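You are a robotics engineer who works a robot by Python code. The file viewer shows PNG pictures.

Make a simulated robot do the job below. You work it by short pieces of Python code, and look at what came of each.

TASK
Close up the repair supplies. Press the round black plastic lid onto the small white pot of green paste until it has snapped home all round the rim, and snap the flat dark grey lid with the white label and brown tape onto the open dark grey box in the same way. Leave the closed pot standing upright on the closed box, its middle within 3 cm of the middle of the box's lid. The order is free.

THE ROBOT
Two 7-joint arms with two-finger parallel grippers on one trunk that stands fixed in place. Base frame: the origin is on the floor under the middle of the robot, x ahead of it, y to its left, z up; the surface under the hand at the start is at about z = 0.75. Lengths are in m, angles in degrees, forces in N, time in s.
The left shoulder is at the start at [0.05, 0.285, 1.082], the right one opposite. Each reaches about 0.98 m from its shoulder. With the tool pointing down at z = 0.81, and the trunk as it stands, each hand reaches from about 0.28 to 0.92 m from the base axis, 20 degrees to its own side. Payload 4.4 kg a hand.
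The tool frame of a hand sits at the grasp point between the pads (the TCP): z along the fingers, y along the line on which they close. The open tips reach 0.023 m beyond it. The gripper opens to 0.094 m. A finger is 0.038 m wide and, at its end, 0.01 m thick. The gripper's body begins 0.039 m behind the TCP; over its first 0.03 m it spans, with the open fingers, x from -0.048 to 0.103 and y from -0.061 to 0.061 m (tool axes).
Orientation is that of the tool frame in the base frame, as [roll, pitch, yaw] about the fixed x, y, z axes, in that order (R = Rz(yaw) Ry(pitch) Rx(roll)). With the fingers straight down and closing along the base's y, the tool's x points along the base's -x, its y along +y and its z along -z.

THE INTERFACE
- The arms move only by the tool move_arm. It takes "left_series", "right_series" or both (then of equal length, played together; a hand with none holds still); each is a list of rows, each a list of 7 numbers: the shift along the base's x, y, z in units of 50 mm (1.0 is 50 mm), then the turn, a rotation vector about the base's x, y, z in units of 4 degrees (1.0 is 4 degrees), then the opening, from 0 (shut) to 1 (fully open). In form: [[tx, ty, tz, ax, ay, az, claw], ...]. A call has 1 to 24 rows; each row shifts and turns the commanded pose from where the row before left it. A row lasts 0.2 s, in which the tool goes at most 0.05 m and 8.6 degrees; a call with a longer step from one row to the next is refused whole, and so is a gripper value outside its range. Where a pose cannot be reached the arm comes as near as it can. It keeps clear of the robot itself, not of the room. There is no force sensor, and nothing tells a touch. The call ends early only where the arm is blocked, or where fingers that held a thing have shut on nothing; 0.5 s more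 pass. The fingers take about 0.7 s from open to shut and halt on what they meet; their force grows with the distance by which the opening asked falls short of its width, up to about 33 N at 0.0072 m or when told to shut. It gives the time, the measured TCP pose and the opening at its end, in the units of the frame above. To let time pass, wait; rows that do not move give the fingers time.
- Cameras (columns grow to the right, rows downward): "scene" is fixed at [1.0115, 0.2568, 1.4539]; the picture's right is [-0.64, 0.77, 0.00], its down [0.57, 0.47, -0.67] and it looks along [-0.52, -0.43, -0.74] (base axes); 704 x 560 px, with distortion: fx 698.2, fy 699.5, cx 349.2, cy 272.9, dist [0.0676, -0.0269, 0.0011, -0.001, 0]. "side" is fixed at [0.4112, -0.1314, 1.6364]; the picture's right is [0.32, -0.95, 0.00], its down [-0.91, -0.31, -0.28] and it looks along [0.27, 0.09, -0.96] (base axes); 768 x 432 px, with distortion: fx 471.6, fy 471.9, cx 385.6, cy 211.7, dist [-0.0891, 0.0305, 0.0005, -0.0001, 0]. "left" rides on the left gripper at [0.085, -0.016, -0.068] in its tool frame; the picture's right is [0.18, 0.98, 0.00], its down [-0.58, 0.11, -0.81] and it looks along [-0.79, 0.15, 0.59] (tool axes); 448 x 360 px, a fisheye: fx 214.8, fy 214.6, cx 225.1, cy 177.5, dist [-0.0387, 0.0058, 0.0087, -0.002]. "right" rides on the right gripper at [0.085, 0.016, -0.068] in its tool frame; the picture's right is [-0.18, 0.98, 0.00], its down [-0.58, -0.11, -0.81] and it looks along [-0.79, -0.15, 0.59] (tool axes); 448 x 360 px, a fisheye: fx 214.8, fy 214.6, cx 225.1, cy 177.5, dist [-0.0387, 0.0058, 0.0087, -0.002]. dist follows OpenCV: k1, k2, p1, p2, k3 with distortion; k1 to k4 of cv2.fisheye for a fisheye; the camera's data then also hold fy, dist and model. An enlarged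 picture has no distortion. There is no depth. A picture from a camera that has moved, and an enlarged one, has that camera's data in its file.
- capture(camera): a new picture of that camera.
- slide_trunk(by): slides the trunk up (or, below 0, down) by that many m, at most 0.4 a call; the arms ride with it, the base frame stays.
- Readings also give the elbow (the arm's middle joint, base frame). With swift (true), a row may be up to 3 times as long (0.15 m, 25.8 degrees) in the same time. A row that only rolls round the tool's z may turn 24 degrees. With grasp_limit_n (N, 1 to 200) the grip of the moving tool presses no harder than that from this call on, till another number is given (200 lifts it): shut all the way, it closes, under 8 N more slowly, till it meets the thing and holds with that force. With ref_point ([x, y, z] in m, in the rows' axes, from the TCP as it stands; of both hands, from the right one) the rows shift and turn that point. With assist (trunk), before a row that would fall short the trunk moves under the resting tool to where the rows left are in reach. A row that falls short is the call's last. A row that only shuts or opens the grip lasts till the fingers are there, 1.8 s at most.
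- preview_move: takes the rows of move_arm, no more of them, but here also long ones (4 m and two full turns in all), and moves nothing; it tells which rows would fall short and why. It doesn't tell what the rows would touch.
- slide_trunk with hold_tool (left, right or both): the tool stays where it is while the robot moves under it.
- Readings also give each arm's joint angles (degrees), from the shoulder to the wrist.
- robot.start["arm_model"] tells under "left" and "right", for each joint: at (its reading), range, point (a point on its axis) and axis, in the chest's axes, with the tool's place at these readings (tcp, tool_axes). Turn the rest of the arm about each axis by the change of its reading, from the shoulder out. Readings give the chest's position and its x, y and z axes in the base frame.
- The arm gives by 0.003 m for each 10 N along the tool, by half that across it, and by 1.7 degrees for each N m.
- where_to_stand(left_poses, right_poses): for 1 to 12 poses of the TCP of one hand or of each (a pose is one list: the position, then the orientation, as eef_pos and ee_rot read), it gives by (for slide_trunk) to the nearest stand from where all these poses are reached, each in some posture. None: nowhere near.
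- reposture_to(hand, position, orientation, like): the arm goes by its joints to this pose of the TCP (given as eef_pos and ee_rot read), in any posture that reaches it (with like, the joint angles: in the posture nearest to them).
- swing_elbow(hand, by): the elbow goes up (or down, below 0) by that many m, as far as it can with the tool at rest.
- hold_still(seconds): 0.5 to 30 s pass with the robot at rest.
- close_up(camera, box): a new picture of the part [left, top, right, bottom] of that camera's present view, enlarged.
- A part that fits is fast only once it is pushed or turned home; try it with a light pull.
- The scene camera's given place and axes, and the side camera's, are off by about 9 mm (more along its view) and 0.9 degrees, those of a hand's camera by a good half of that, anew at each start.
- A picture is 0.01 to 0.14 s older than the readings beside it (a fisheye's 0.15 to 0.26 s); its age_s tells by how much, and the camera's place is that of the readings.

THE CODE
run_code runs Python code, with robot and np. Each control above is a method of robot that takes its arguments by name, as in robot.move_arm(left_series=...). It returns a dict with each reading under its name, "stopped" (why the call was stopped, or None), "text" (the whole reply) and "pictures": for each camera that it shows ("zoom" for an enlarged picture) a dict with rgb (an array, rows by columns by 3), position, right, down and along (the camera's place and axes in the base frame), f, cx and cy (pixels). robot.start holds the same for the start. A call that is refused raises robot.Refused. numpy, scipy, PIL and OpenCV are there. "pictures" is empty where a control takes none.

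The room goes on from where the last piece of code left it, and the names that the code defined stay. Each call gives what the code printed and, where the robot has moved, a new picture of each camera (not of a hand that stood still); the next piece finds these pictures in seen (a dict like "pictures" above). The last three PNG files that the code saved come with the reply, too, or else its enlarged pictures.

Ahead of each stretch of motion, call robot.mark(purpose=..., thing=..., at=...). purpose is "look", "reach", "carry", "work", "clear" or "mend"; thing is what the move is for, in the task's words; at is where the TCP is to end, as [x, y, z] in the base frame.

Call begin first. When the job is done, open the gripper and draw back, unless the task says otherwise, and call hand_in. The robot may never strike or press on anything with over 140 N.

Request:
begin()

```text
The code runs in /workdir/runs/start0.
time_s: 0.0
left_eef_pos: [0.6275, 0.1745, 1.0772]
left_ee_rot: [179.9, 0.0, 179.9]
left_grip_width: 0.0943
left_joint angles: [86.8, 29.4, -63.2, 89.9, 86.9, -115.2, 59.2]
left_elbow: [0.4255, 0.4752, 1.0723]
right_eef_pos: [0.6118, -0.3569, 1.0482]
right_ee_rot: [-179.9, 0.0, -180.0]
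right_grip_width: 0.094
right_joint angles: [80.2, 49.5, -58.2, 95.7, -94.4, 114.7, -136.5]
right_elbow: [0.3346, -0.5947, 1.0468]
trunk travel left (down, up): [-0.162, 0.402]
chest position: [-0.0003, 0.001, 1.0823]
chest axes: [[1.0, 0.0002, 0.0], [-0.0002, 1.0, 0.0], [0.0, 0.0, 1.0]]
at 0 s; pictures: scene, right, left, side
```

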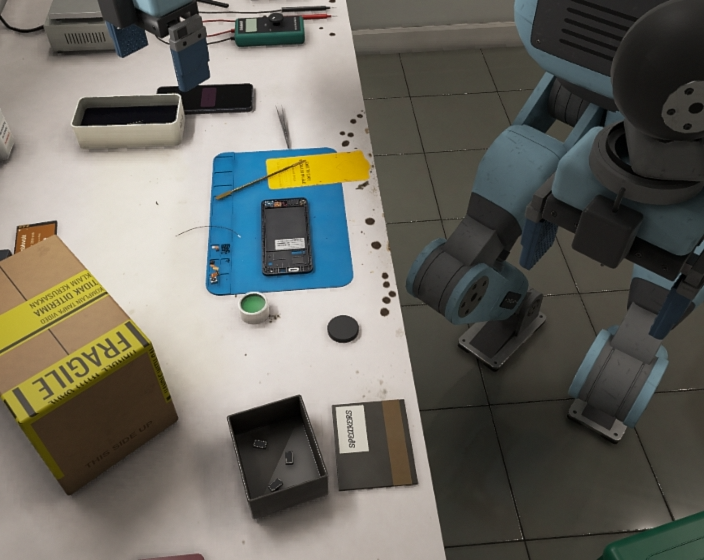

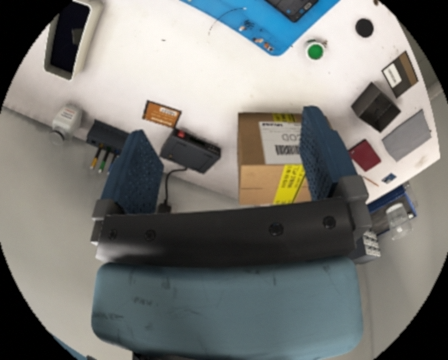

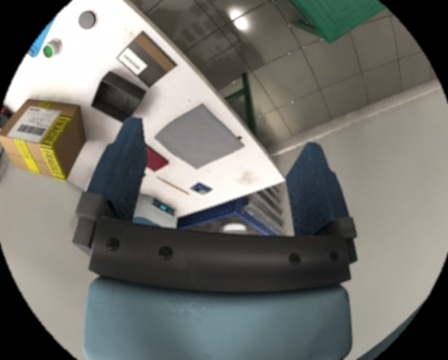

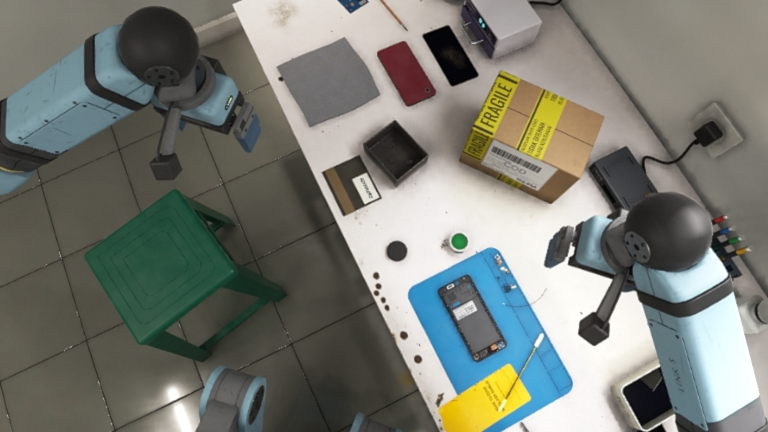

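```python
print(robot.start.keys())
for k,v in robot.start['pictures'].items():
    print(k,{a:b for a,b in v.items() if a!='rgb'})
print(robot.start['arm_model'])
z1=robot.close_up(camera='scene',box=[210,380,430,530])
z2=robot.close_up(camera='scene',box=[225,270,375,360])
z3=robot.close_up(camera='side',box=[310,110,450,225])
print({a:b for a,b in z1['pictures']['zoom'].items() if a!='rgb'}, z1['pictures']['zoom']['rgb'].shape)
print(z1['text'])
```

```text
dict_keys(['stopped', 'text', 'time_s', 'left_eef_pos', 'left_ee_rot', 'left_grip_width', 'left_joint angles', 'left_elbow', 'right_eef_pos', 'right_ee_rot', 'right_grip_width', 'right_joint angles', 'right_elbow', 'trunk travel left (down, up)', 'chest position', 'chest axes', 'pictures', 'arm_model'])
scene {'position': array([1.0115, 0.2568, 1.4539]), 'right': array([-0.6405,  0.7679,  0.    ]), 'down': array([ 0.5688,  0.4744, -0.6718]), 'along': array([-0.5159, -0.4303, -0.7407]), 'f': 698.2, 'cx': 349.2, 'cy': 272.9, 'fy': 699.5, 'dist': array([ 0.0676, -0.0269,  0.0011, -0.001 ,  0.    ]), 'model': 'radial', 'age_s': 0.101}
right {'position': array([ 0.5258, -0.3407,  1.1169]), 'right': array([ 1.844e-01,  9.829e-01, -6.000e-04]), 'down': array([ 0.5803, -0.1084,  0.8072]), 'along': array([ 0.7934, -0.1491, -0.5903]), 'f': 214.8, 'cx': 225.1, 'cy': 177.5, 'fy': 214.6, 'dist': array([-0.0387,  0.0058,  0.0087, -0.002 ]), 'model': 'fisheye', 'age_s': 0.159}
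left {'position': array([0.5403, 0.1587, 1.1461]), 'right': array([-1.857e-01,  9.826e-01,  7.000e-04]), 'down': array([0.5823, 0.1096, 0.8056]), 'along': array([ 0.7915,  0.15  , -0.5924]), 'f': 214.8, 'cx': 225.1, 'cy': 177.5, 'fy': 214.6, 'dist': array([-0.0387,  0.0058,  0.0087, -0.002 ]), 'model': 'fisheye', 'age_s': 0.174}
side {'position': array([ 0.4112, -0.1314,  1.6364]), 'right': array([ 0.3245, -0.9459,  0.    ]), 'down': array([-0.9077, -0.3114, -0.2813]), 'along': array([ 0.2661,  0.0913, -0.9596]), 'f': 471.6, 'cx': 385.6, 'cy': 211.7, 'fy': 471.9, 'dist': array([-0.0891,  0.0305,  0.0005, -0.0001,  0.    ]), 'model': 'radial', 'age_s': 0.101}
{'left': {'at': [86.79, 29.36, -63.23, 89.92, 86.88, -115.17, 59.24], 'range': [[-66.0, 170.0], [-23.0, 147.0], [-147.0, 147.0], [2.0, 144.0], [-164.0, 164.0], [-115.0, 115.0], [-172.0, 172.0]], 'point': [[0.05, 0.2094, 0.0], [0.05, 0.285, 0.0], [0.1596, 0.3468, -0.0061], [0.4247, 0.4754, -0.012], [0.5014, 0.3857, 0.0415], [0.6275, 0.1742, 0.1571], [0.6275, 0.1742, 0.1021]], 'axis': [[0.0, -1.0, 0.0], [0.056, 0.0, 0.9984], [-0.8702, -0.4903, 0.0488], [0.1705, -0.3926, -0.9038], [-0.4634, 0.7775, -0.4252], [-0.859, -0.512, 0.0], [0.0, -0.0001, 1.0]], 'slides': [False, False, False, False, False, False, False], 'tcp': [0.6275, 0.1742, -0.0049], 'tool_axes': [[-1.0, -0.0005, 0.0], [-0.0005, 1.0, 0.0001], [0.0, 0.0001, -1.0]]}, 'right': {'at': [80.19, 49.48, -58.23, 95.74, -94.36, 114.69, -136.49], 'range': [[-66.0, 170.0], [-23.0, 147.0], [-147.0, 147.0], [2.0, 144.0], [-164.0, 164.0], [-115.0, 115.0], [-172.0, 172.0]], 'point': [[0.05, -0.2094, 0.0], [0.05, -0.285, 0.0], [0.1307, -0.3808, -0.0139], [0.3334, -0.5932, -0.0383], [0.4319, -0.5272, 0.0138], [0.6111, -0.357, 0.1274], [0.6111, -0.357, 0.0724]], 'axis': [[0.0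, -1.0, 0.0], [-0.1704, 0.0, -0.9854], [0.6402, -0.7602, -0.1107], [-0.2496, -0.3421, 0.9059], [0.6588, 0.6257, 0.4178], [-0.6887, 0.7251, 0.0001], [0.0, 0.0001, -1.0]], 'slides': [False, False, False, False, False, False, False], 'tcp': [0.6111, -0.357, -0.0346], 'tool_axes': [[-1.0, -0.0002, 0.0], [-0.0002, 1.0, 0.0001], [0.0, 0.0001, -1.0]]}}
{'position': array([1.0115, 0.2568, 1.4539]), 'right': array([-0.6405,  0.7679,  0.    ]), 'down': array([ 0.5688,  0.4744, -0.6718]), 'along': array([-0.5159, -0.4303, -0.7407]), 'f': 2243.9, 'cx': 444.9, 'cy': -297.7, 'age_s': 0.101} (563, 704, 3)
3.21 times; it has an f, cx and cy of its own
at 0 s; pictures: 002_zoom.png, 003_zoom.png, 004_zoom.png
```

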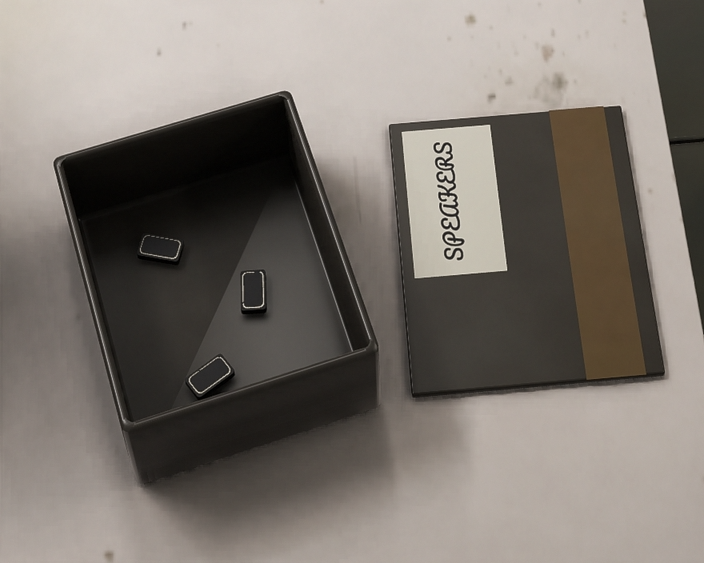

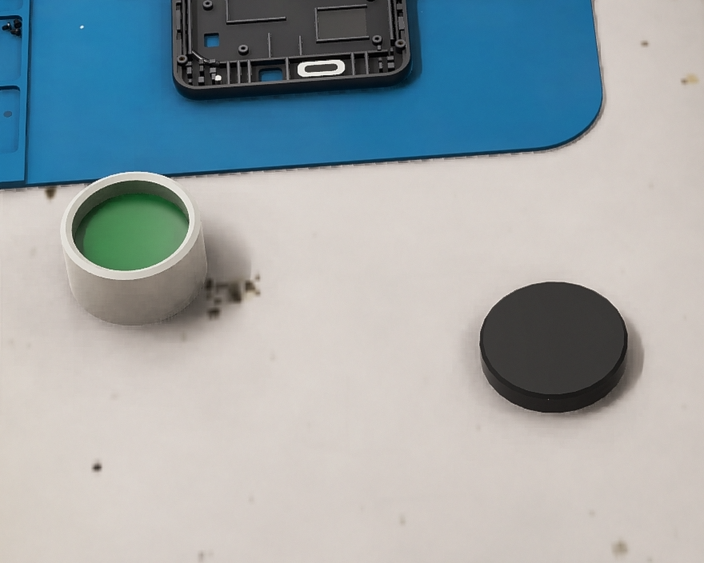

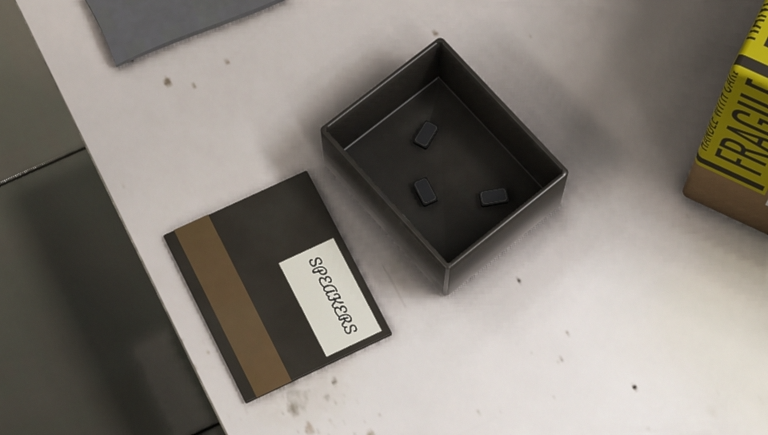

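```python
import cv2
from PIL import Image, ImageDraw
from scipy.spatial.transform import Rotation as Rot
from scipy.optimize import least_squares
np.set_printoptions(precision=4,suppress=True,linewidth=150)
def axes(p): return np.array([p['right'],p['down'],p['along']],float)
def ray(p,uv):
    uv=np.array(uv,float).reshape(-1,1,2)
    K=np.array([[p['f'],0,p['cx']],[0,p.get('fy',p['f']),p['cy']],[0,0,1]])
    if p.get('model')=='fisheye': n=cv2.fisheye.undistortPoints(uv,K,np.array(p['dist'],float))
    elif 'dist' in p: n=cv2.undistortPoints(uv,K,np.array(p['dist'],float))
    else: n=cv2.undistortPoints(uv,K,None)
    n=n.reshape(-1,2); d=np.c_[n,np.ones(len(n))]@axes(p)
    return d/np.linalg.norm(d,axis=1,keepdims=True)
def proj(p,X):
    X=np.array(X,float).reshape(-1,3); c=(X-p['position'])@np.linalg.inv(axes(p))
    K=np.array([[p['f'],0,p['cx']],[0,p.get('fy',p['f']),p['cy']],[0,0,1]])
    if p.get('model')=='fisheye':
        r=np.hypot(c[:,0],c[:,1]);th=np.arctan2(r,c[:,2]);k=p['dist']
        td=th*(1+k[0]*th**2+k[1]*th**4+k[2]*th**6+k[3]*th**8)
        return np.c_[K[0,0]*td*c[:,0]/r+K[0,2],K[1,1]*td*c[:,1]/r+K[1,2]]
    u,_=cv2.projectPoints(c.reshape(-1,1,3),np.zeros(3),np.zeros(3),K,np.array(p['dist'],float) if 'dist' in p else None)
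    return u.reshape(-1,2)
def onz(p,uv,z):
    d=ray(p,uv);o=np.array(p['position']); return o+d*((z-o[2])/d[:,2:3])
def tri(*obs):
    A=np.zeros((3,3));b=np.zeros(3);L=[]
    for p,uv in obs:
        d=ray(p,uv)[0];M=np.eye(3)-np.outer(d,d);A+=M;b+=M@p['position'];L.append((M,p['position']))
    X=np.linalg.solve(A,b); return X,[round(float(np.linalg.norm(M@(X-o))),4) for M,o in L]
def zoom(cam,box): return robot.close_up(camera=cam,box=[int(b) for b in box])['pictures']['zoom']
Z1,Z2,Z3=[z['pictures']['zoom'] for z in (z1,z2,z3)]
print('lid')
for a,b in [((389,124),(391,334)),((621,106),(247,402)),((665,373),(164,236)),((412,393),(307,171))]:
    print(tri((Z1,a),(Z3,b)))
print('box')
for a,b in [((55,160),(568,173)),((289,92),(447,265)),((378,349),(321,130)),((123,427),(440,38))]:
    print(tri((Z1,a),(Z3,b)))
Z4=zoom('side',[370,210,498,282])
Z5=zoom('scene',[315,390,433,500])
Z6=zoom('scene',[215,385,345,525])
```

```text
lid
(array([ 0.6863, -0.0343,  0.7427]), [0.0052, 0.0052])
(array([0.626 , 0.0253, 0.7423]), [0.0044, 0.0044])
(array([0.6992, 0.0995, 0.741 ]), [0.005, 0.005])
(array([0.7597, 0.0393, 0.7423]), [0.0053, 0.0053])
box
(array([ 0.7879, -0.0966,  0.7813]), [0.0049, 0.0049])
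(array([ 0.7178, -0.0532,  0.7834]), [0.0044, 0.0044])
(array([0.769 , 0.033 , 0.7807]), [0.005, 0.005])
(array([ 0.8398, -0.0097,  0.7824]), [0.0058, 0.0058])
at 0 s; pictures: 005_zoom.png, 006_zoom.png, 007_zoom.png
```

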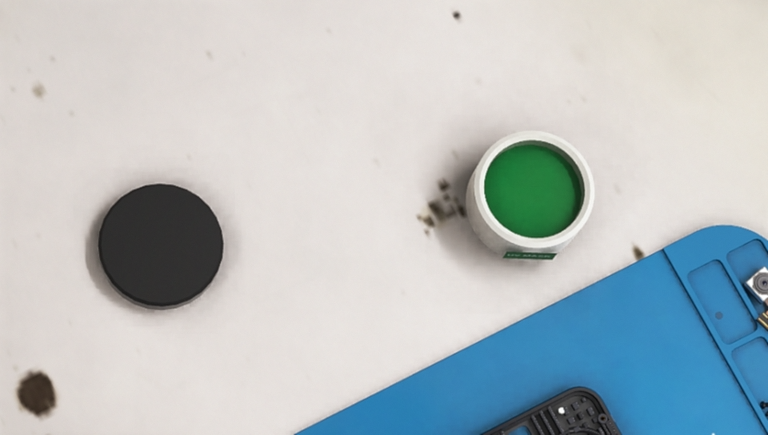

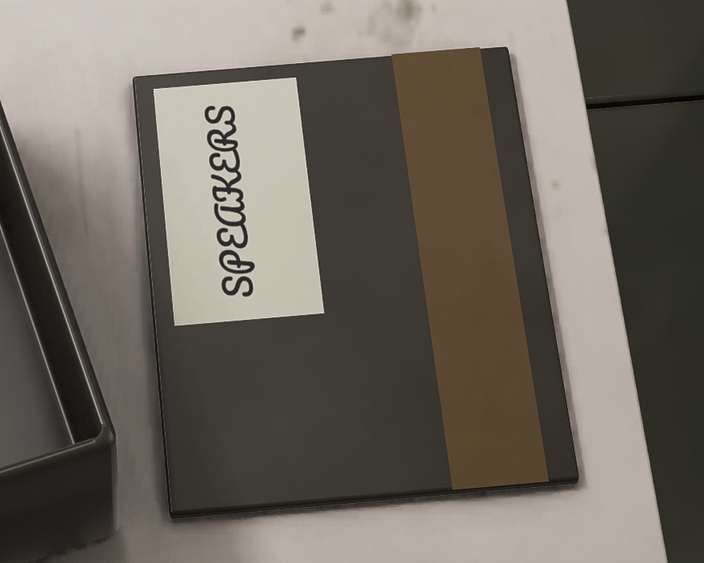

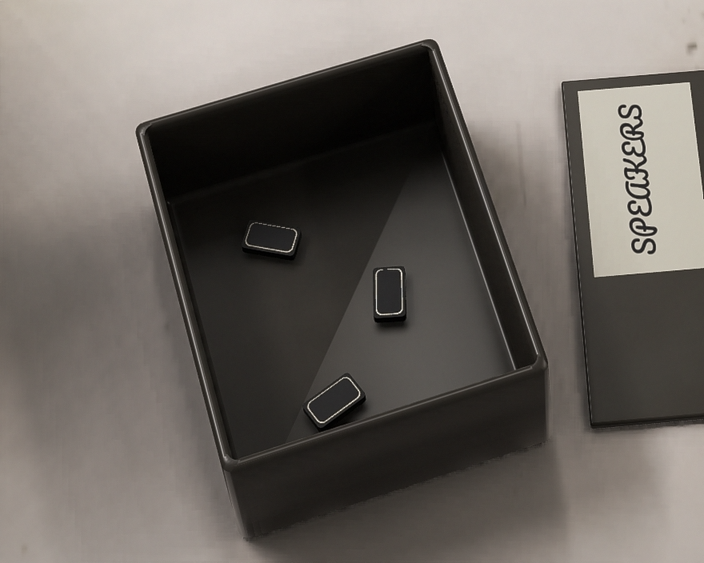

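```python
L0a=zoom('left',[20,0,190,130])
R0a=zoom('right',[285,0,445,140])
L0b=zoom('left',[70,100,370,260])
for p in (L0a,R0a,L0b): print({a:b for a,b in p.items() if a!='rgb'},p['rgb'].shape)
```

```text
{'position': array([0.5403, 0.1587, 1.1461]), 'right': array([-0.1857,  0.9826,  0.0007]), 'down': array([0.5823, 0.1096, 0.8056]), 'along': array([ 0.7915,  0.15  , -0.5924]), 'f': 226.7, 'cx': 486.0, 'cy': 486.0, 'age_s': 0.174} (448, 448, 3)
{'position': array([ 0.5258, -0.3407,  1.1169]), 'right': array([ 0.1844,  0.9829, -0.0006]), 'down': array([ 0.5803, -0.1084,  0.8072]), 'along': array([ 0.7934, -0.1491, -0.5903]), 'f': 228.3, 'cx': -41.7, 'cy': 489.4, 'age_s': 0.159} (448, 448, 3)
{'position': array([0.5403, 0.1587, 1.1461]), 'right': array([-0.1857,  0.9826,  0.0007]), 'down': array([0.5823, 0.1096, 0.8056]), 'along': array([ 0.7915,  0.15  , -0.5924]), 'f': 241.1, 'cx': 235.5, 'cy': 219.5, 'age_s': 0.174} (448, 448, 3)
at 0 s; pictures: 008_zoom.png, 009_zoom.png, 010_zoom.png
```

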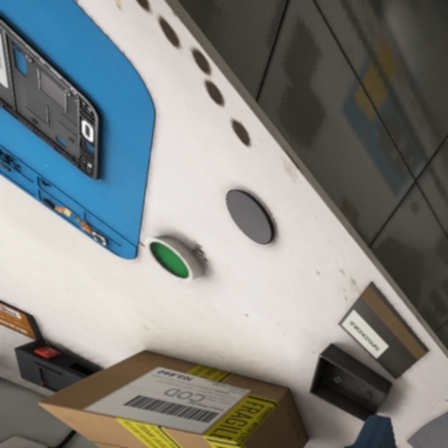

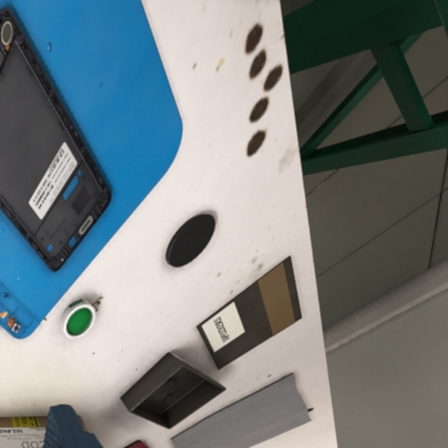

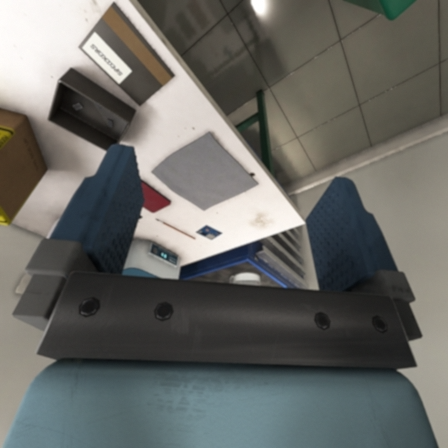

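```python
def zoomat(cam,base,pts,pad=4):
    uv=proj(base,pts);h,w=base['rgb'].shape[:2]
    b=[max(0,uv[:,0].min()-pad),max(0,uv[:,1].min()-pad),min(w,uv[:,0].max()+pad),min(h,uv[:,1].max()+pad)]
    return zoom(cam,b)
def ortho(p,c,half,z,res=0.00025):
    n=int(2*half/res);g=(np.arange(n)-(n-1)/2)*res
    # picture: up = +x, left = +y
    Xg,Yg=np.meshgrid(c[0]-g,c[1]-g,indexing='ij')
    P=np.c_[Xg.ravel(),Yg.ravel(),np.full(n*n,z)]
    if 'dist' in p: uv=proj(p,P)
    else:
        cc=(P-p['position'])@np.linalg.inv(axes(p));uv=np.c_[p['f']*cc[:,0]/cc[:,2]+p['cx'],p['f']*cc[:,1]/cc[:,2]+p['cy']]
    uv=uv.astype(np.float32).reshape(n,n,2)
    return cv2.remap(p['rgb'],uv[...,0],uv[...,1],cv2.INTER_CUBIC)
S=robot.start['pictures']
L0lid=zoom('left',[112,26,182,92])
R0lid=zoom('right',[376,48,422,102])
L0box=zoom('left',[88,66,150,126])
R0box=zoom('right',[348,78,406,136])
L0pot=zoom('left',[38,5,100,62])
R0pot=zoom('right',[300,12,378,64])
Z7=zoom('side',[295,150,423,222])
Z8=zoom('side',[335,115,463,187])
def save(name,ims,sc=1):
    h=max(i.shape[0] for i in ims)
    im=np.hstack([np.pad(i,((0,h-i.shape[0]),(0,0),(0,0))) for i in ims]).astype(np.uint8)
    if sc!=1: im=cv2.resize(im,None,fx=sc,fy=sc,interpolation=cv2.INTER_CUBIC)
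    Image.fromarray(im).save(name)
save('a.png',[L0lid['rgb'],L0box['rgb'],L0pot['rgb']])
save('b.png',[R0lid['rgb'],R0box['rgb'],R0pot['rgb']])
save('c.png',[Z7['rgb'],Z8['rgb']])
```

```text
at 0 s; pictures: a.png, b.png, c.png
```

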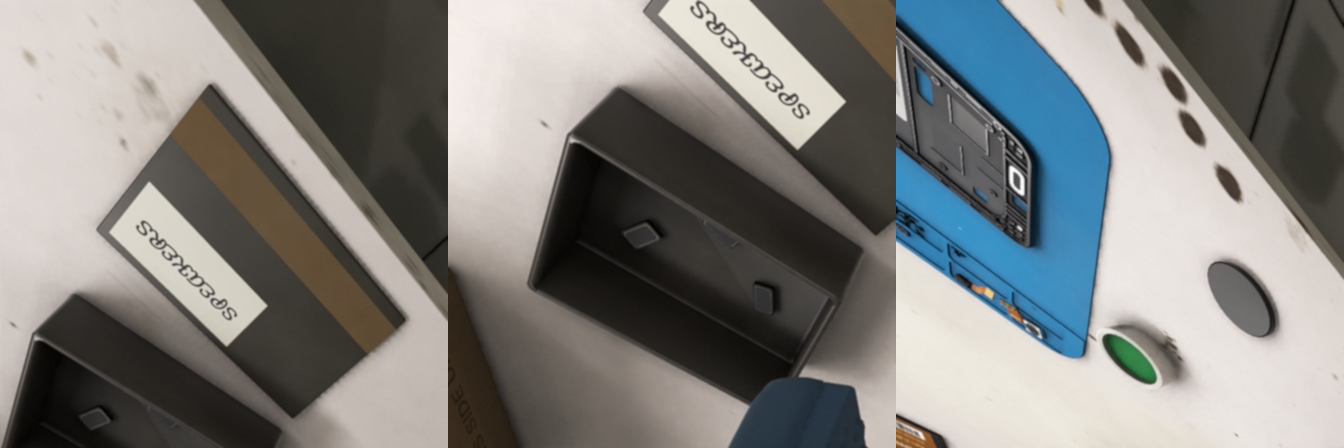

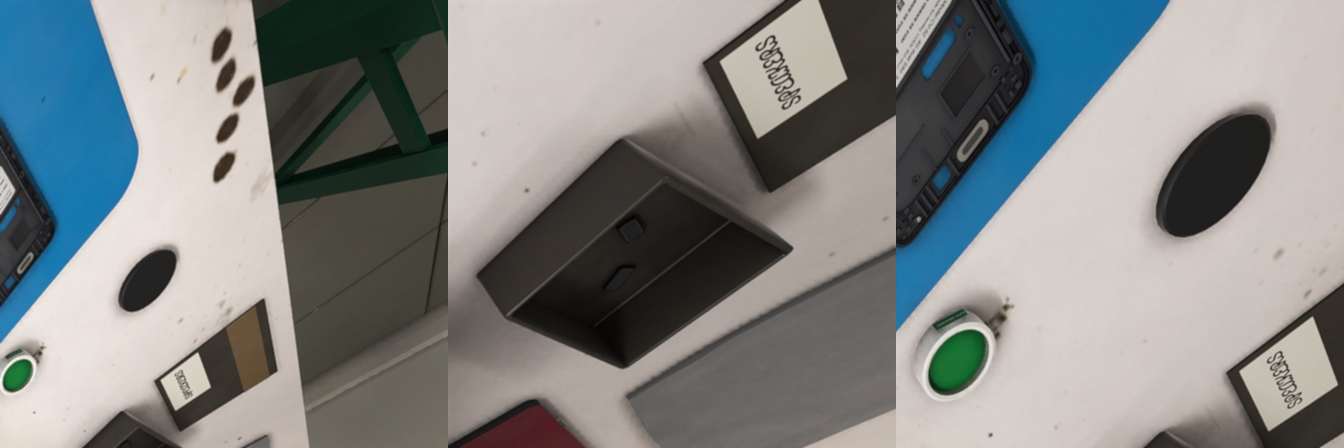

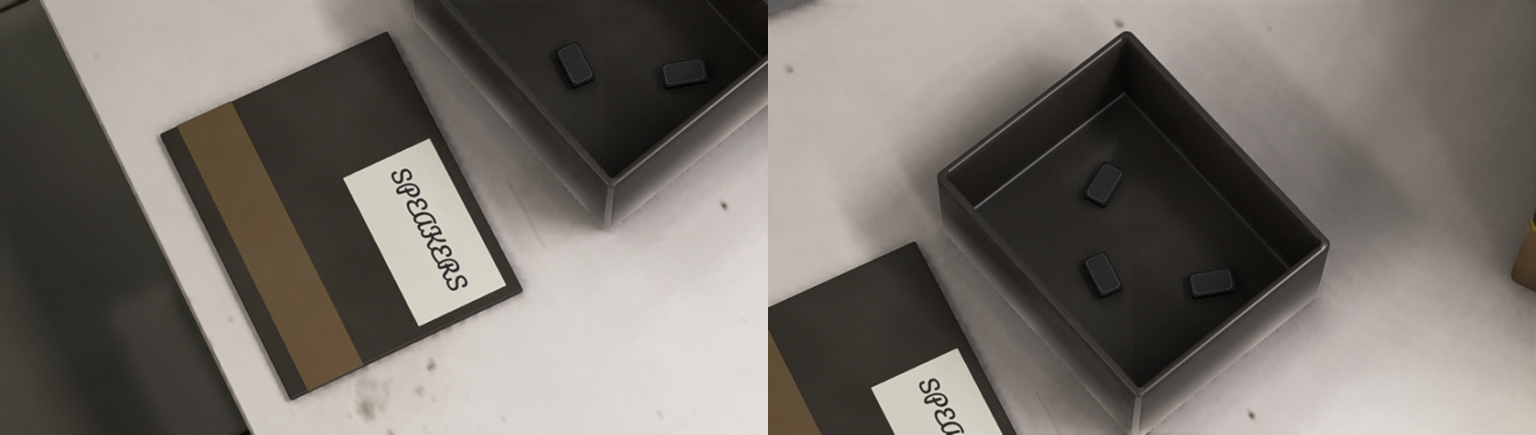

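```python
from scipy.ndimage import map_coordinates, gaussian_filter
def gray(p): 
    if '_g' not in p: p['_g']=gaussian_filter(p['rgb'].astype(float).mean(2),0.7)
    return p['_g']
def edgepts(p,a,b,w=4,sign=0,n=40,t0=0.1,t1=0.9):
    a=np.array(a,float);b=np.array(b,float);d=(b-a)/np.linalg.norm(b-a);nn=np.array([-d[1],d[0]])
    s=np.arange(-w,w+.01,0.1);out=[]
    for t in np.linspace(t0,t1,n):
        q=a+(b-a)*t+s[:,None]*nn;v=map_coordinates(gray(p),[q[:,1],q[:,0]],order=3,mode='nearest',prefilter=False)
        g=np.gradient(v);g=np.abs(g) if sign==0 else sign*g
        out.append(q[np.argmax(g)])
    return np.array(out)
def fitline(P):
    vx,vy,x,y=cv2.fitLine(P.astype(np.float32),cv2.DIST_L1,0,.001,.001).ravel();return np.cross([x,y,1.],[x+100*vx,y+100*vy,1.])
def quad(p,C,w=4):
    C=np.array(C,float)
    for it in range(2):
        L=[fitline(edgepts(p,C[i],C[(i+1)%4],w if it==0 else 2)) for i in range(4)]
        C=np.array([np.cross(L[i-1],L[i]) for i in range(4)]);C=C[:,:2]/C[:,2:]
    return C
def blob(p,uv,half=0.011,z=0.745):
    c=onz(p,uv,z)[0];res=half/50
    for it in range(2):
        im=ortho(p,c,half,z,res).astype(float).mean(2);n=im.shape[0]
        im=gaussian_filter(im,1)
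        m=n//2;sub=im[m-18:m+18,m-18:m+18];i,j=np.unravel_index(sub.argmin(),sub.shape)
        th=(sub.min()+np.percentile(im,75))/2
        _,lab=cv2.connectedComponents((im<th).astype(np.uint8));I,J=np.nonzero(lab==lab[i+m-18,j+m-18])
        c=np.array([c[0]-(I.mean()-(n-1)/2)*res,c[1]-(J.mean()-(n-1)/2)*res,z])
    return proj(p,c)[0]
for p in (Z1,Z2,Z5,Z6): p['cam']='scene'
for p in (Z3,Z4,Z7,Z8): p['cam']='side'
for p in (L0a,L0b,L0lid,L0box,L0pot): p['cam']='left'
for p in (R0a,R0lid,R0box,R0pot): p['cam']='right'
for k in S: S[k]['cam']=k
def zoom(cam,box):
    p=robot.close_up(camera=cam,box=[int(b) for b in box])['pictures']['zoom'];p['cam']=cam;return p
OBS=[]
def add(p,names,uvs,sig=0.7):
    for n,u in zip(names,uvs):
        if u is not None: OBS.append((p,n,np.array(u,float),sig))
LAB=['lab0','lab1','lab2','lab3']
add(Z5,LAB,quad(Z5,[(153,88),(296,77),(324,313),(175,325)]))
add(Z7,LAB,quad(Z7,[(506,285),(419,326),(343,178),(430,138)]))
add(L0lid,LAB,quad(L0lid,[(110,233),(149,182),(267,305),(226,346)]))
add(R0pot,LAB,quad(R0pot,[(345,371),(413,316),(440,394),(374,440)]))
for o in OBS: print(o[0]['cam'],o[1],o[2])
Z9=zoom('scene',[300,205,450,325]);Z10=zoom('side',[330,260,530,372])
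Z11=zoom('scene',[95,0,225,100]);Z12=zoom('side',[150,70,300,190]);Z13=zoom('side',[530,200,660,300])
save('a.png',[Z9['rgb'],Z10['rgb']]);save('b.png',[Z11['rgb']]);save('c.png',[Z12['rgb'],Z13['rgb']])
```

```text
scene lab0 [152.8184  88.3444]
scene lab1 [295.6099  76.8721]
scene lab2 [323.8274 312.8252]
scene lab3 [173.9453 325.5313]
side lab0 [505.9561 284.7996]
side lab1 [418.3168 326.1009]
side lab2 [342.4374 177.5983]
side lab3 [429.0611 137.7713]
left lab0 [108.3558 231.8171]
left lab1 [148.7271 180.737 ]
left lab2 [267.4162 305.3441]
left lab3 [226.0519 346.4693]
right lab0 [342.4503 370.8472]
right lab1 [416.3964 315.548 ]
right lab2 [443.8401 390.1225]
right lab3 [375.7896 438.806 ]
at 0 s; pictures: a.png, b.png, c.png
```

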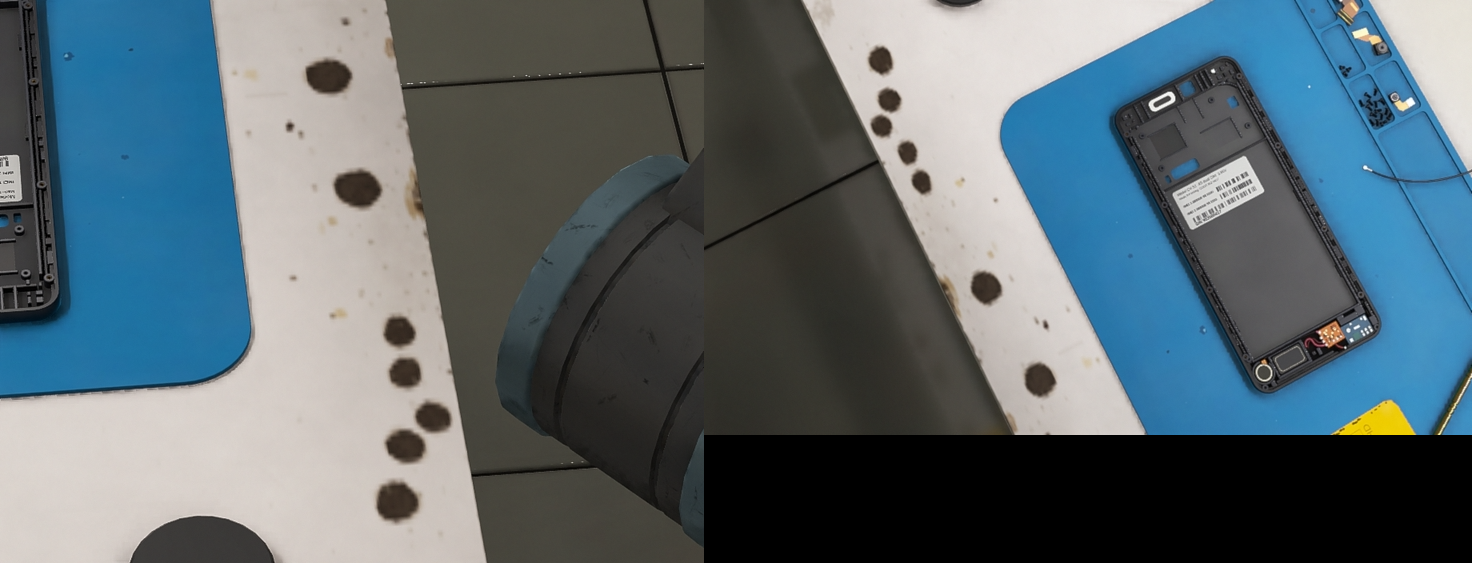

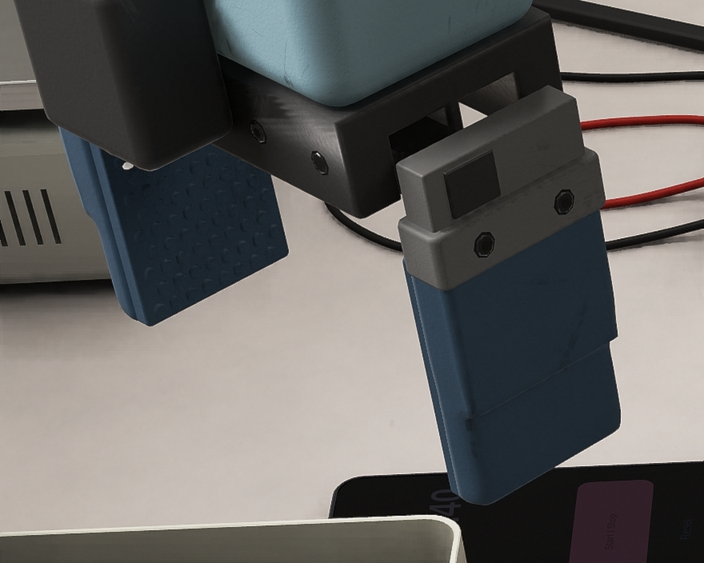

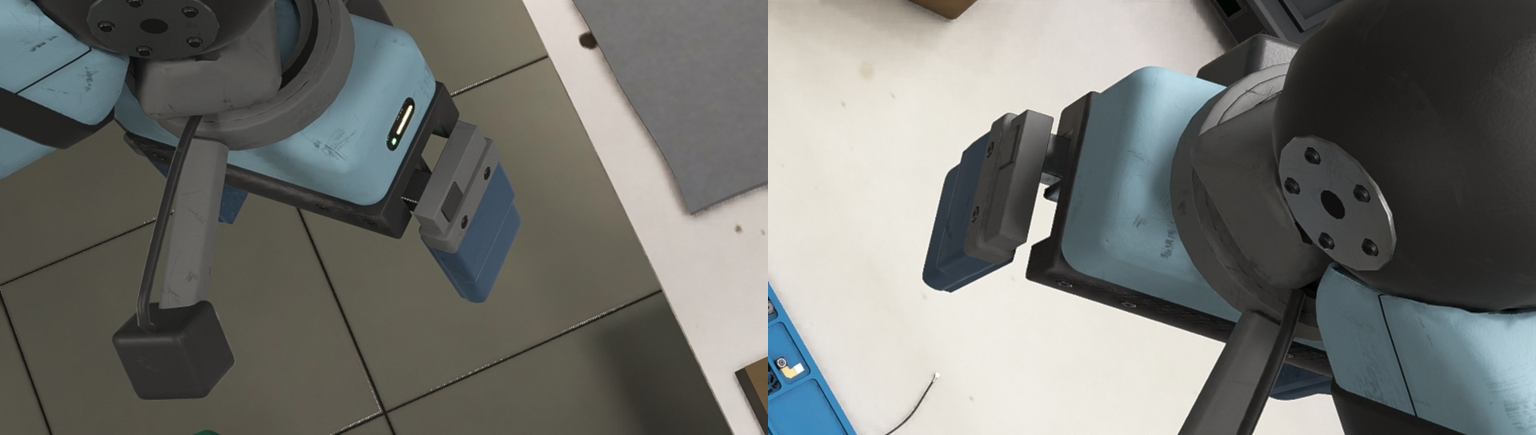

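```python
ST=['st%d'%i for i in range(7)]
def blobs(p,L,**k): return [None if u is None else blob(p,u,**k) for u in L]
add(Z9,ST,blobs(Z9,[(397,500),None,None,(404,372),(399,331),(357,188),(328,75)]))
add(Z10,ST,blobs(Z10,[(176,59),None,None,(203,152),(217,182),(282,287),(336,379)]))
add(L0pot,ST,blobs(L0pot,[(332,183),None,None,(233,45)]))
add(R0lid,ST,blobs(R0lid,[(224,167),None,None,(225,75),(221,45)]))
def circle(p,c,r,w=0.002,a0=0,a1=360,sign=0):
    # fit a level circle at height c[2]; returns centre, radius, edge pixels
    c=np.array(c,float)
    for it in range(3):
        P=[];U=[]
        for a in np.radians(np.linspace(a0,a1,72,endpoint=False)):
            s=np.linspace(r-w,r+w,81);X=c+s[:,None]*[np.cos(a),np.sin(a),0];q=proj(p,X)
            v=map_coordinates(gray(p),[q[:,1],q[:,0]],order=3,mode='nearest',prefilter=False);g=np.gradient(v)
            k=np.argmax(np.abs(g) if sign==0 else sign*g);P.append(X[k,:2]);U.append(q[k])
        P=np.array(P);f=least_squares(lambda x:(np.linalg.norm(P-x[:2],axis=1)-x[2])*1e3,[c[0],c[1],r],loss='cauchy',f_scale=0.2)
        c[:2]=f.x[:2];r=f.x[2];w=min(w,0.0012)
    return c,r,np.median(np.abs(f.fun))
for p,u in ((Z2,(132,226)),(Z4,(535,189)),(L0pot,(234,358)),(R0pot,(62,362))):
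    c,r,e=circle(p,onz(p,u,0.77)[0],0.0155,w=0.003,sign=1);print(p['cam'],c,r,e);add(p,['pot'],proj(p,c))
BX=['bx0','bx1','bx2','bx3']
add(Z6,BX,[(139,124),(435,41),(546,364),(226,468)],2)
add(Z8,BX,[(560,243),(371,395),(172,176),(359,33)],2)
add(L0box,BX,[(83,287),(123,136),(390,296),None],2)
add(R0box,BX,[(175,367),(58,316),(218,177),(343,248)],2)
add(Z2,['stA'],blobs(Z2,[(97,466)],half=0.004));add(Z4,['stA'],blobs(Z4,[(457,15)],half=0.004))
add(L0box,['stA'],blobs(L0box,[(98,122)],half=0.004));add(R0box,['stA'],blobs(R0box,[(79,190)],half=0.004))
OBS.pop();OBS.pop()
CAMS=['scene','side','left','right']
COR={k:np.zeros(6) for k in CAMS}
def fix(p,cor=None):
    c=(COR if cor is None else cor)[p['cam']];q=dict(p);A=axes(p)
    U,_,V=np.linalg.svd(A);A=U@V
    q['position']=np.array(p['position'])+c[3:]@A;B=Rot.from_rotvec(c[:3]).as_matrix()@A
    q['right'],q['down'],q['along']=B;return q
EXTRA=[]
def bundle(verbose=True):
    global LM,COV
    names=sorted({o[1] for o in OBS});X0=[]
    for n in names: X0.append(tri(*[(fix(o[0]),o[2]) for o in OBS if o[1]==n])[0])
    pre=[]
    for p,n,u,s in OBS:
        A=axes(p);d=ray(p,u)[0]@np.linalg.inv(A);U,_,V=np.linalg.svd(A)
        pre.append((p['cam'],np.array(p['position']),U@V,d/np.linalg.norm(d),names.index(n),s))
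    def res(x):
        cor={k:x[6*i:6*i+6] for i,k in enumerate(CAMS)};Rm={k:Rot.from_rotvec(cor[k][:3]).as_matrix() for k in CAMS};X=x[25:].reshape(-1,3);r=[]
        for cam,o,A,d,i,s in pre:
            v=Rm[cam]@(A@(X[i]-o)-cor[cam][3:]);r+=list(np.cross(v,d)/(0.0003*s/0.7))
        for k in CAMS:
            f=1 if k in('scene','side') else 0.55
            r+=list(cor[k][:3]/np.radians(0.55*f))+list(cor[k][3:]/(np.array([.005,.005,.008])*f))
        for i,n in enumerate(names):
            if n.startswith('st'): r.append((X[i,2]-x[24])/0.0002)
            if n.startswith('lab') and n!='lab0': r.append((X[i,2]-X[names.index('lab0'),2])/0.0002)
        for e in EXTRA: r+=list(e(cor,dict(zip(names,X)),x[24]))
        return np.array(r)
    f=least_squares(res,np.r_[np.concatenate([COR[k] for k in CAMS]),0.745,np.ravel(X0)],loss='soft_l1',f_scale=2,x_scale=0.01)
    sd=np.sqrt(np.diag(np.linalg.inv(f.jac.T@f.jac)))
    for i,k in enumerate(CAMS): COR[k]=f.x[6*i:6*i+6];print(k,np.degrees(COR[k][:3]),COR[k][3:]*1e3,'sd',sd[6*i+3:6*i+6]*1e3)
    LM=dict(zip(names,f.x[25:].reshape(-1,3)));LM['table']=f.x[24];print('table',f.x[24],sd[24])
    e=np.linalg.norm(f.fun[:3*len(pre)].reshape(-1,3),axis=1)
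    if verbose:
        for i,n in enumerate(names): print(n,LM[n],sd[25+3*i:28+3*i]*1e3,[(o[0]['cam'][:2],round(float(e[j]),1)) for j,o in enumerate(OBS) if o[1]==n])
bundle()
```

```text
scene [ 0.653  -0.2017  0.77  ] 0.015865691783583557 0.030181485240858563
side [ 0.6417 -0.1993  0.77  ] 0.01580866531942559 0.02668858323876845
left [ 0.6676 -0.2002  0.77  ] 0.015461751887954246 0.14621548105162635
right [ 0.6626 -0.2083  0.77  ] 0.015565172541661744 0.03094179772954002
scene [-0.126  -0.0248  0.035 ] [  21.1843 -174.6688  566.3967] sd [ 4.4854  5.1334 11.2729]
side [-0.0848 -0.061  -0.0849] [  0.9598 -26.6086 500.9399] sd [4.7899 6.9955 8.7756]
left [-0.0176  0.0183  0.0029] [-221.1466  -14.3721    3.1043] sd [5.9681 7.9249 3.8824]
right [ 0.0122 -0.0453 -0.0464] [254.5852  12.0482  -6.221 ] sd [6.5464 7.5768 3.6764]
table 1.107281995803136 0.008246711091576264
bx0 [ 0.5921 -0.075   1.1118] [6.1646 5.4143 7.8091] [('sc', 1.1), ('si', 1.3), ('le', 1.0), ('ri', 1.8)]
bx1 [ 0.5888 -0.0738  1.1098] [5.8465 5.4335 7.9846] [('sc', 1.1), ('si', 1.0), ('le', 0.7), ('ri', 4.6)]
bx2 [ 0.5914 -0.0685  1.1073] [6.0868 5.5867 8.2615] [('sc', 1.1), ('si', 1.6), ('le', 1.6), ('ri', 2.8)]
bx3 [ 0.5945 -0.0699  1.1094] [6.4726 5.5242 8.1504] [('sc', 1.6), ('si', 1.5), ('ri', 4.5)]
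lab0 [ 0.5861 -0.0717  1.1073] [5.6722 5.4376 8.2333] [('sc', 0.0), ('si', 0.1), ('le', 0.2), ('ri', 0.4)]
lab1 [ 0.5846 -0.0703  1.1073] [5.5956 5.4836 8.2362] [('sc', 0.0), ('si', 0.1), ('le', 0.1), ('ri', 0.3)]
lab2 [ 0.5873 -0.0676  1.1074] [5.7477 5.6066 8.2325] [('sc', 0.1), ('si', 0.3), ('le', 0.1), ('ri', 0.3)]
lab3 [ 0.5887 -0.069   1.1074] [5.85   5.5347 8.2298] [('sc', 0.2), ('si', 0.4), ('le', 0.1), ('ri', 0.5)]
pot [ 0.5835 -0.0826  1.1085] [5.5455 5.5838 8.1129] [('sc', 0.2), ('si', 0.2), ('le', 0.2), ('ri', 0.6)]
st0 [ 0.5767 -0.0745  1.1073] [5.4345 5.3904 8.248 ] [('sc', 0.1), ('si', 0.0), ('le', 0.2), ('ri', 0.1)]
st3 [ 0.5742 -0.0762  1.1073] [5.4788 5.3907 8.2466] [('sc', 0.1), ('si', 0.1), ('le', 0.3), ('ri', 0.2)]
st4 [ 0.5736 -0.0769  1.1073] [5.5019 5.3978 8.2474] [('sc', 0.1), ('si', 0.1), ('ri', 0.1)]
st5 [ 0.5712 -0.0798  1.1073] [5.6011 5.4632 8.2484] [('sc', 0.1), ('si', 0.1)]
st6 [ 0.5691 -0.0821  1.1073] [5.7144 5.5604 8.2481] [('sc', 0.1), ('si', 0.1)]
stA [ 0.587  -0.0801  1.1073] [5.7288 5.4779 8.2492] [('sc', 0.1), ('si', 0.1)]
at 0 s; pictures: none, as the robot has not moved
```

```python
COR={k:np.zeros(6) for k in CAMS}
def bundle(verbose=True):
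    global LM,COV
    names=sorted({o[1] for o in OBS});X0=[]
    for n in names: X0.append(tri(*[(fix(o[0]),o[2]) for o in OBS if o[1]==n])[0])
    X0=np.array(X0)
    ci=[];O=[];AA=[];D=[];I=[];W=[]
    for p,n,u,s in OBS:
        A=axes(p);d=ray(p,u)[0]@np.linalg.inv(A);U,_,V=np.linalg.svd(A);i=names.index(n)
        ci.append(CAMS.index(p['cam']));O.append(p['position']);AA.append(U@V);D.append(d/np.linalg.norm(d));I.append(i)
        dist=np.linalg.norm(X0[i]-p['position']);W.append(dist/(0.0003*s/0.7))
    ci,O,AA,D,I,W=map(np.array,(ci,O,AA,D,I,W))
    def res(x,raw=False):
        C=x[:24].reshape(4,6);Rm=Rot.from_rotvec(C[:,:3]).as_matrix();X=x[25:].reshape(-1,3)
        v=np.einsum('nij,nj->ni',Rm[ci],np.einsum('nij,nj->ni',AA,X[I]-O)-C[ci,3:]);v/=np.linalg.norm(v,axis=1,keepdims=True)
        e=np.cross(v,D)*W[:,None];m=np.linalg.norm(e,axis=1,keepdims=True)
        if raw: return m.ravel()
        r=list((e/(1+(m/2)**2)**0.25).ravel())
        for j,k in enumerate(CAMS):
            f=1 if j<2 else 0.55
            r+=list(C[j,:3]/np.radians(0.55*f))+list(C[j,3:]/(np.array([.005,.005,.008])*f))
        for i,n in enumerate(names):
            if n.startswith('st'): r.append((X[i,2]-x[24])/0.0002)
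            if n.startswith('lab') and n!='lab0': r.append((X[i,2]-X[names.index('lab0'),2])/0.0002)
        for e in EXTRA: r+=list(e(dict(zip(CAMS,C)),dict(zip(names,X)),x[24]))
        return np.array(r)
    f=least_squares(res,np.r_[np.concatenate([COR[k] for k in CAMS]),0.745,np.ravel(X0)],x_scale=0.01)
    sd=np.sqrt(np.diag(np.linalg.inv(f.jac.T@f.jac)))
    for i,k in enumerate(CAMS): COR[k]=f.x[6*i:6*i+6];print(k,np.degrees(COR[k][:3]),COR[k][3:]*1e3,'sd',sd[6*i+3:6*i+6]*1e3)
    LM=dict(zip(names,f.x[25:].reshape(-1,3)));LM['table']=f.x[24];print('table',f.x[24],sd[24])
    e=res(f.x,True)
    if verbose:
        for i,n in enumerate(names): print(n,LM[n],(sd[25+3*i:28+3*i]*1e3).round(1),[(o[0]['cam'][:2],round(float(e[j]),1)) for j,o in enumerate(OBS) if o[1]==n])
    for ex in EXTRA: print('extra',np.round(ex(COR,LM,LM['table']),1))
bundle()
```

```text
scene [ 0.2873  0.1195 -0.0715] [-4.7537  0.1607 -6.095 ] sd [3.2177 3.4487 4.4003]
side [-0.8715 -0.545  -0.2699] [ 2.537  -3.263   4.6525] sd [3.8949 3.9635 3.7704]
left [-0.1032  0.3907 -0.1035] [ 0.6061 -3.045  -2.549 ] sd [2.3023 2.1481 2.8074]
right [-0.0954 -0.4036  0.3041] [ 1.02    1.2272 -2.6998] sd [2.4424 2.1037 2.8599]
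table 0.7488247825242543 0.0036805107539640246
bx0 [ 0.8017 -0.0973  0.7915] [3.1 2.3 3.7] [('sc', 0.5), ('si', 1.2), ('le', 1.3), ('ri', 64.9)]
bx1 [ 0.7326 -0.0562  0.7897] [2.9 2.2 3.6] [('sc', 1.5), ('si', 0.5), ('le', 0.4), ('ri', 91.2)]
bx2 [0.7837 0.0292 0.7879] [3.1 2.3 3.7] [('sc', 1.0), ('si', 1.7), ('le', 0.2), ('ri', 81.0)]
bx3 [ 0.8536 -0.0121  0.7895] [3.4 2.4 3.8] [('sc', 0.7), ('si', 0.4), ('ri', 92.9)]
lab0 [ 0.7017 -0.0308  0.7516] [2.8 2.2 3.7] [('sc', 0.5), ('si', 0.3), ('le', 0.2), ('ri', 2.2)]
lab1 [ 0.6789 -0.0081  0.7515] [2.7 2.2 3.7] [('sc', 0.5), ('si', 0.4), ('le', 0.1), ('ri', 1.3)]
lab2 [0.7202 0.0333 0.7517] [2.8 2.3 3.7] [('sc', 0.5), ('si', 0.5), ('le', 0.3), ('ri', 10.4)]
lab3 [0.743  0.0105 0.7518] [2.9 2.2 3.7] [('sc', 0.4), ('si', 0.6), ('le', 0.5), ('ri', 16.1)]
pot [ 0.6614 -0.2042  0.7681] [2.7 2.3 3.6] [('sc', 0.6), ('si', 0.4), ('le', 0.7), ('ri', 0.5)]
st0 [ 0.5526 -0.075   0.7488] [2.5 2.1 3.7] [('sc', 0.4), ('si', 0.1), ('le', 0.4), ('ri', 0.1)]
st3 [ 0.5138 -0.1021  0.7488] [2.6 2.1 3.7] [('sc', 0.2), ('si', 0.1), ('le', 0.3), ('ri', 0.2)]
st4 [ 0.5025 -0.1131  0.7488] [2.6 2.2 3.7] [('sc', 0.1), ('si', 0.1), ('ri', 0.2)]
st5 [ 0.465  -0.1582  0.7488] [2.6 2.2 3.7] [('sc', 0.1), ('si', 0.1)]
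st6 [ 0.4328 -0.1953  0.7489] [2.7 2.4 3.7] [('sc', 0.4), ('si', 0.2)]
stA [ 0.7153 -0.1654  0.7488] [2.9 2.3 3.7] [('sc', 0.4), ('si', 0.3)]
at 0 s; pictures: none, as the robot has not moved
```

```python
OBS[:]=[o for o in OBS if not (o[0]['cam']=='right' and (o[1].startswith('bx') or o[1] in('lab2','lab3')))]
add(R0box,BX,[(58,316),(218,177),(343,248),(175,367)][-1:]+[None]*3,2);OBS.pop()
Lg1=zoom('left',[95,220,185,275]);Lg2=zoom('left',[275,230,355,285]);Lf1=zoom('left',[100,100,170,170]);Lf2=zoom('left',[275,125,345,195])
Rg1=zoom('right',[95,205,175,260]);Rg2=zoom('right',[260,195,350,250]);Rf1=zoom('right',[105,115,175,185]);Rf2=zoom('right',[280,90,350,160])
save('a.png',[p['rgb'] for p in (Lg1,Lg2,Lf1,Lf2)]);save('b.png',[p['rgb'] for p in (Rg1,Rg2,Rf1,Rf2)])
def pose(r,h): return np.array(r[h+'_eef_pos'],float),Rot.from_euler('xyz',r[h+'_ee_rot'],degrees=True).as_matrix()
def intool(p,ps):
    t,R=ps;q=dict(p);q['position']=R.T@(np.array(p['position'])-t)
    for k in('right','down','along'): q[k]=R.T@np.array(p[k])
    return q
r=robot.capture(camera='left');print(r['text']);print(r.keys())
for h in('left','right'):
    q=intool(S[h],pose(robot.start,h));print(q['position'],axes(q),robot.start[h+'_eef_pos'],robot.start[h+'_ee_rot'])
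```

```text
taken
dict_keys(['stopped', 'text', 'taken', 'pictures'])
[ 0.0872 -0.0158 -0.0689] [[ 0.1874  0.9823  0.001 ]
 [-0.5821  0.112  -0.8054]
 [-0.7912  0.1503  0.5927]] [0.6275, 0.1745, 1.0772] [179.9, 0.0, 179.9]
[ 0.086   0.0161 -0.0687] [[-0.1844  0.9829 -0.0011]
 [-0.5803 -0.1098 -0.807 ]
 [-0.7934 -0.1481  0.5906]] [0.6118, -0.3569, 1.0482] [-179.9, 0.0, -180.0]
at 0 s; pictures: a.png, b.png
```

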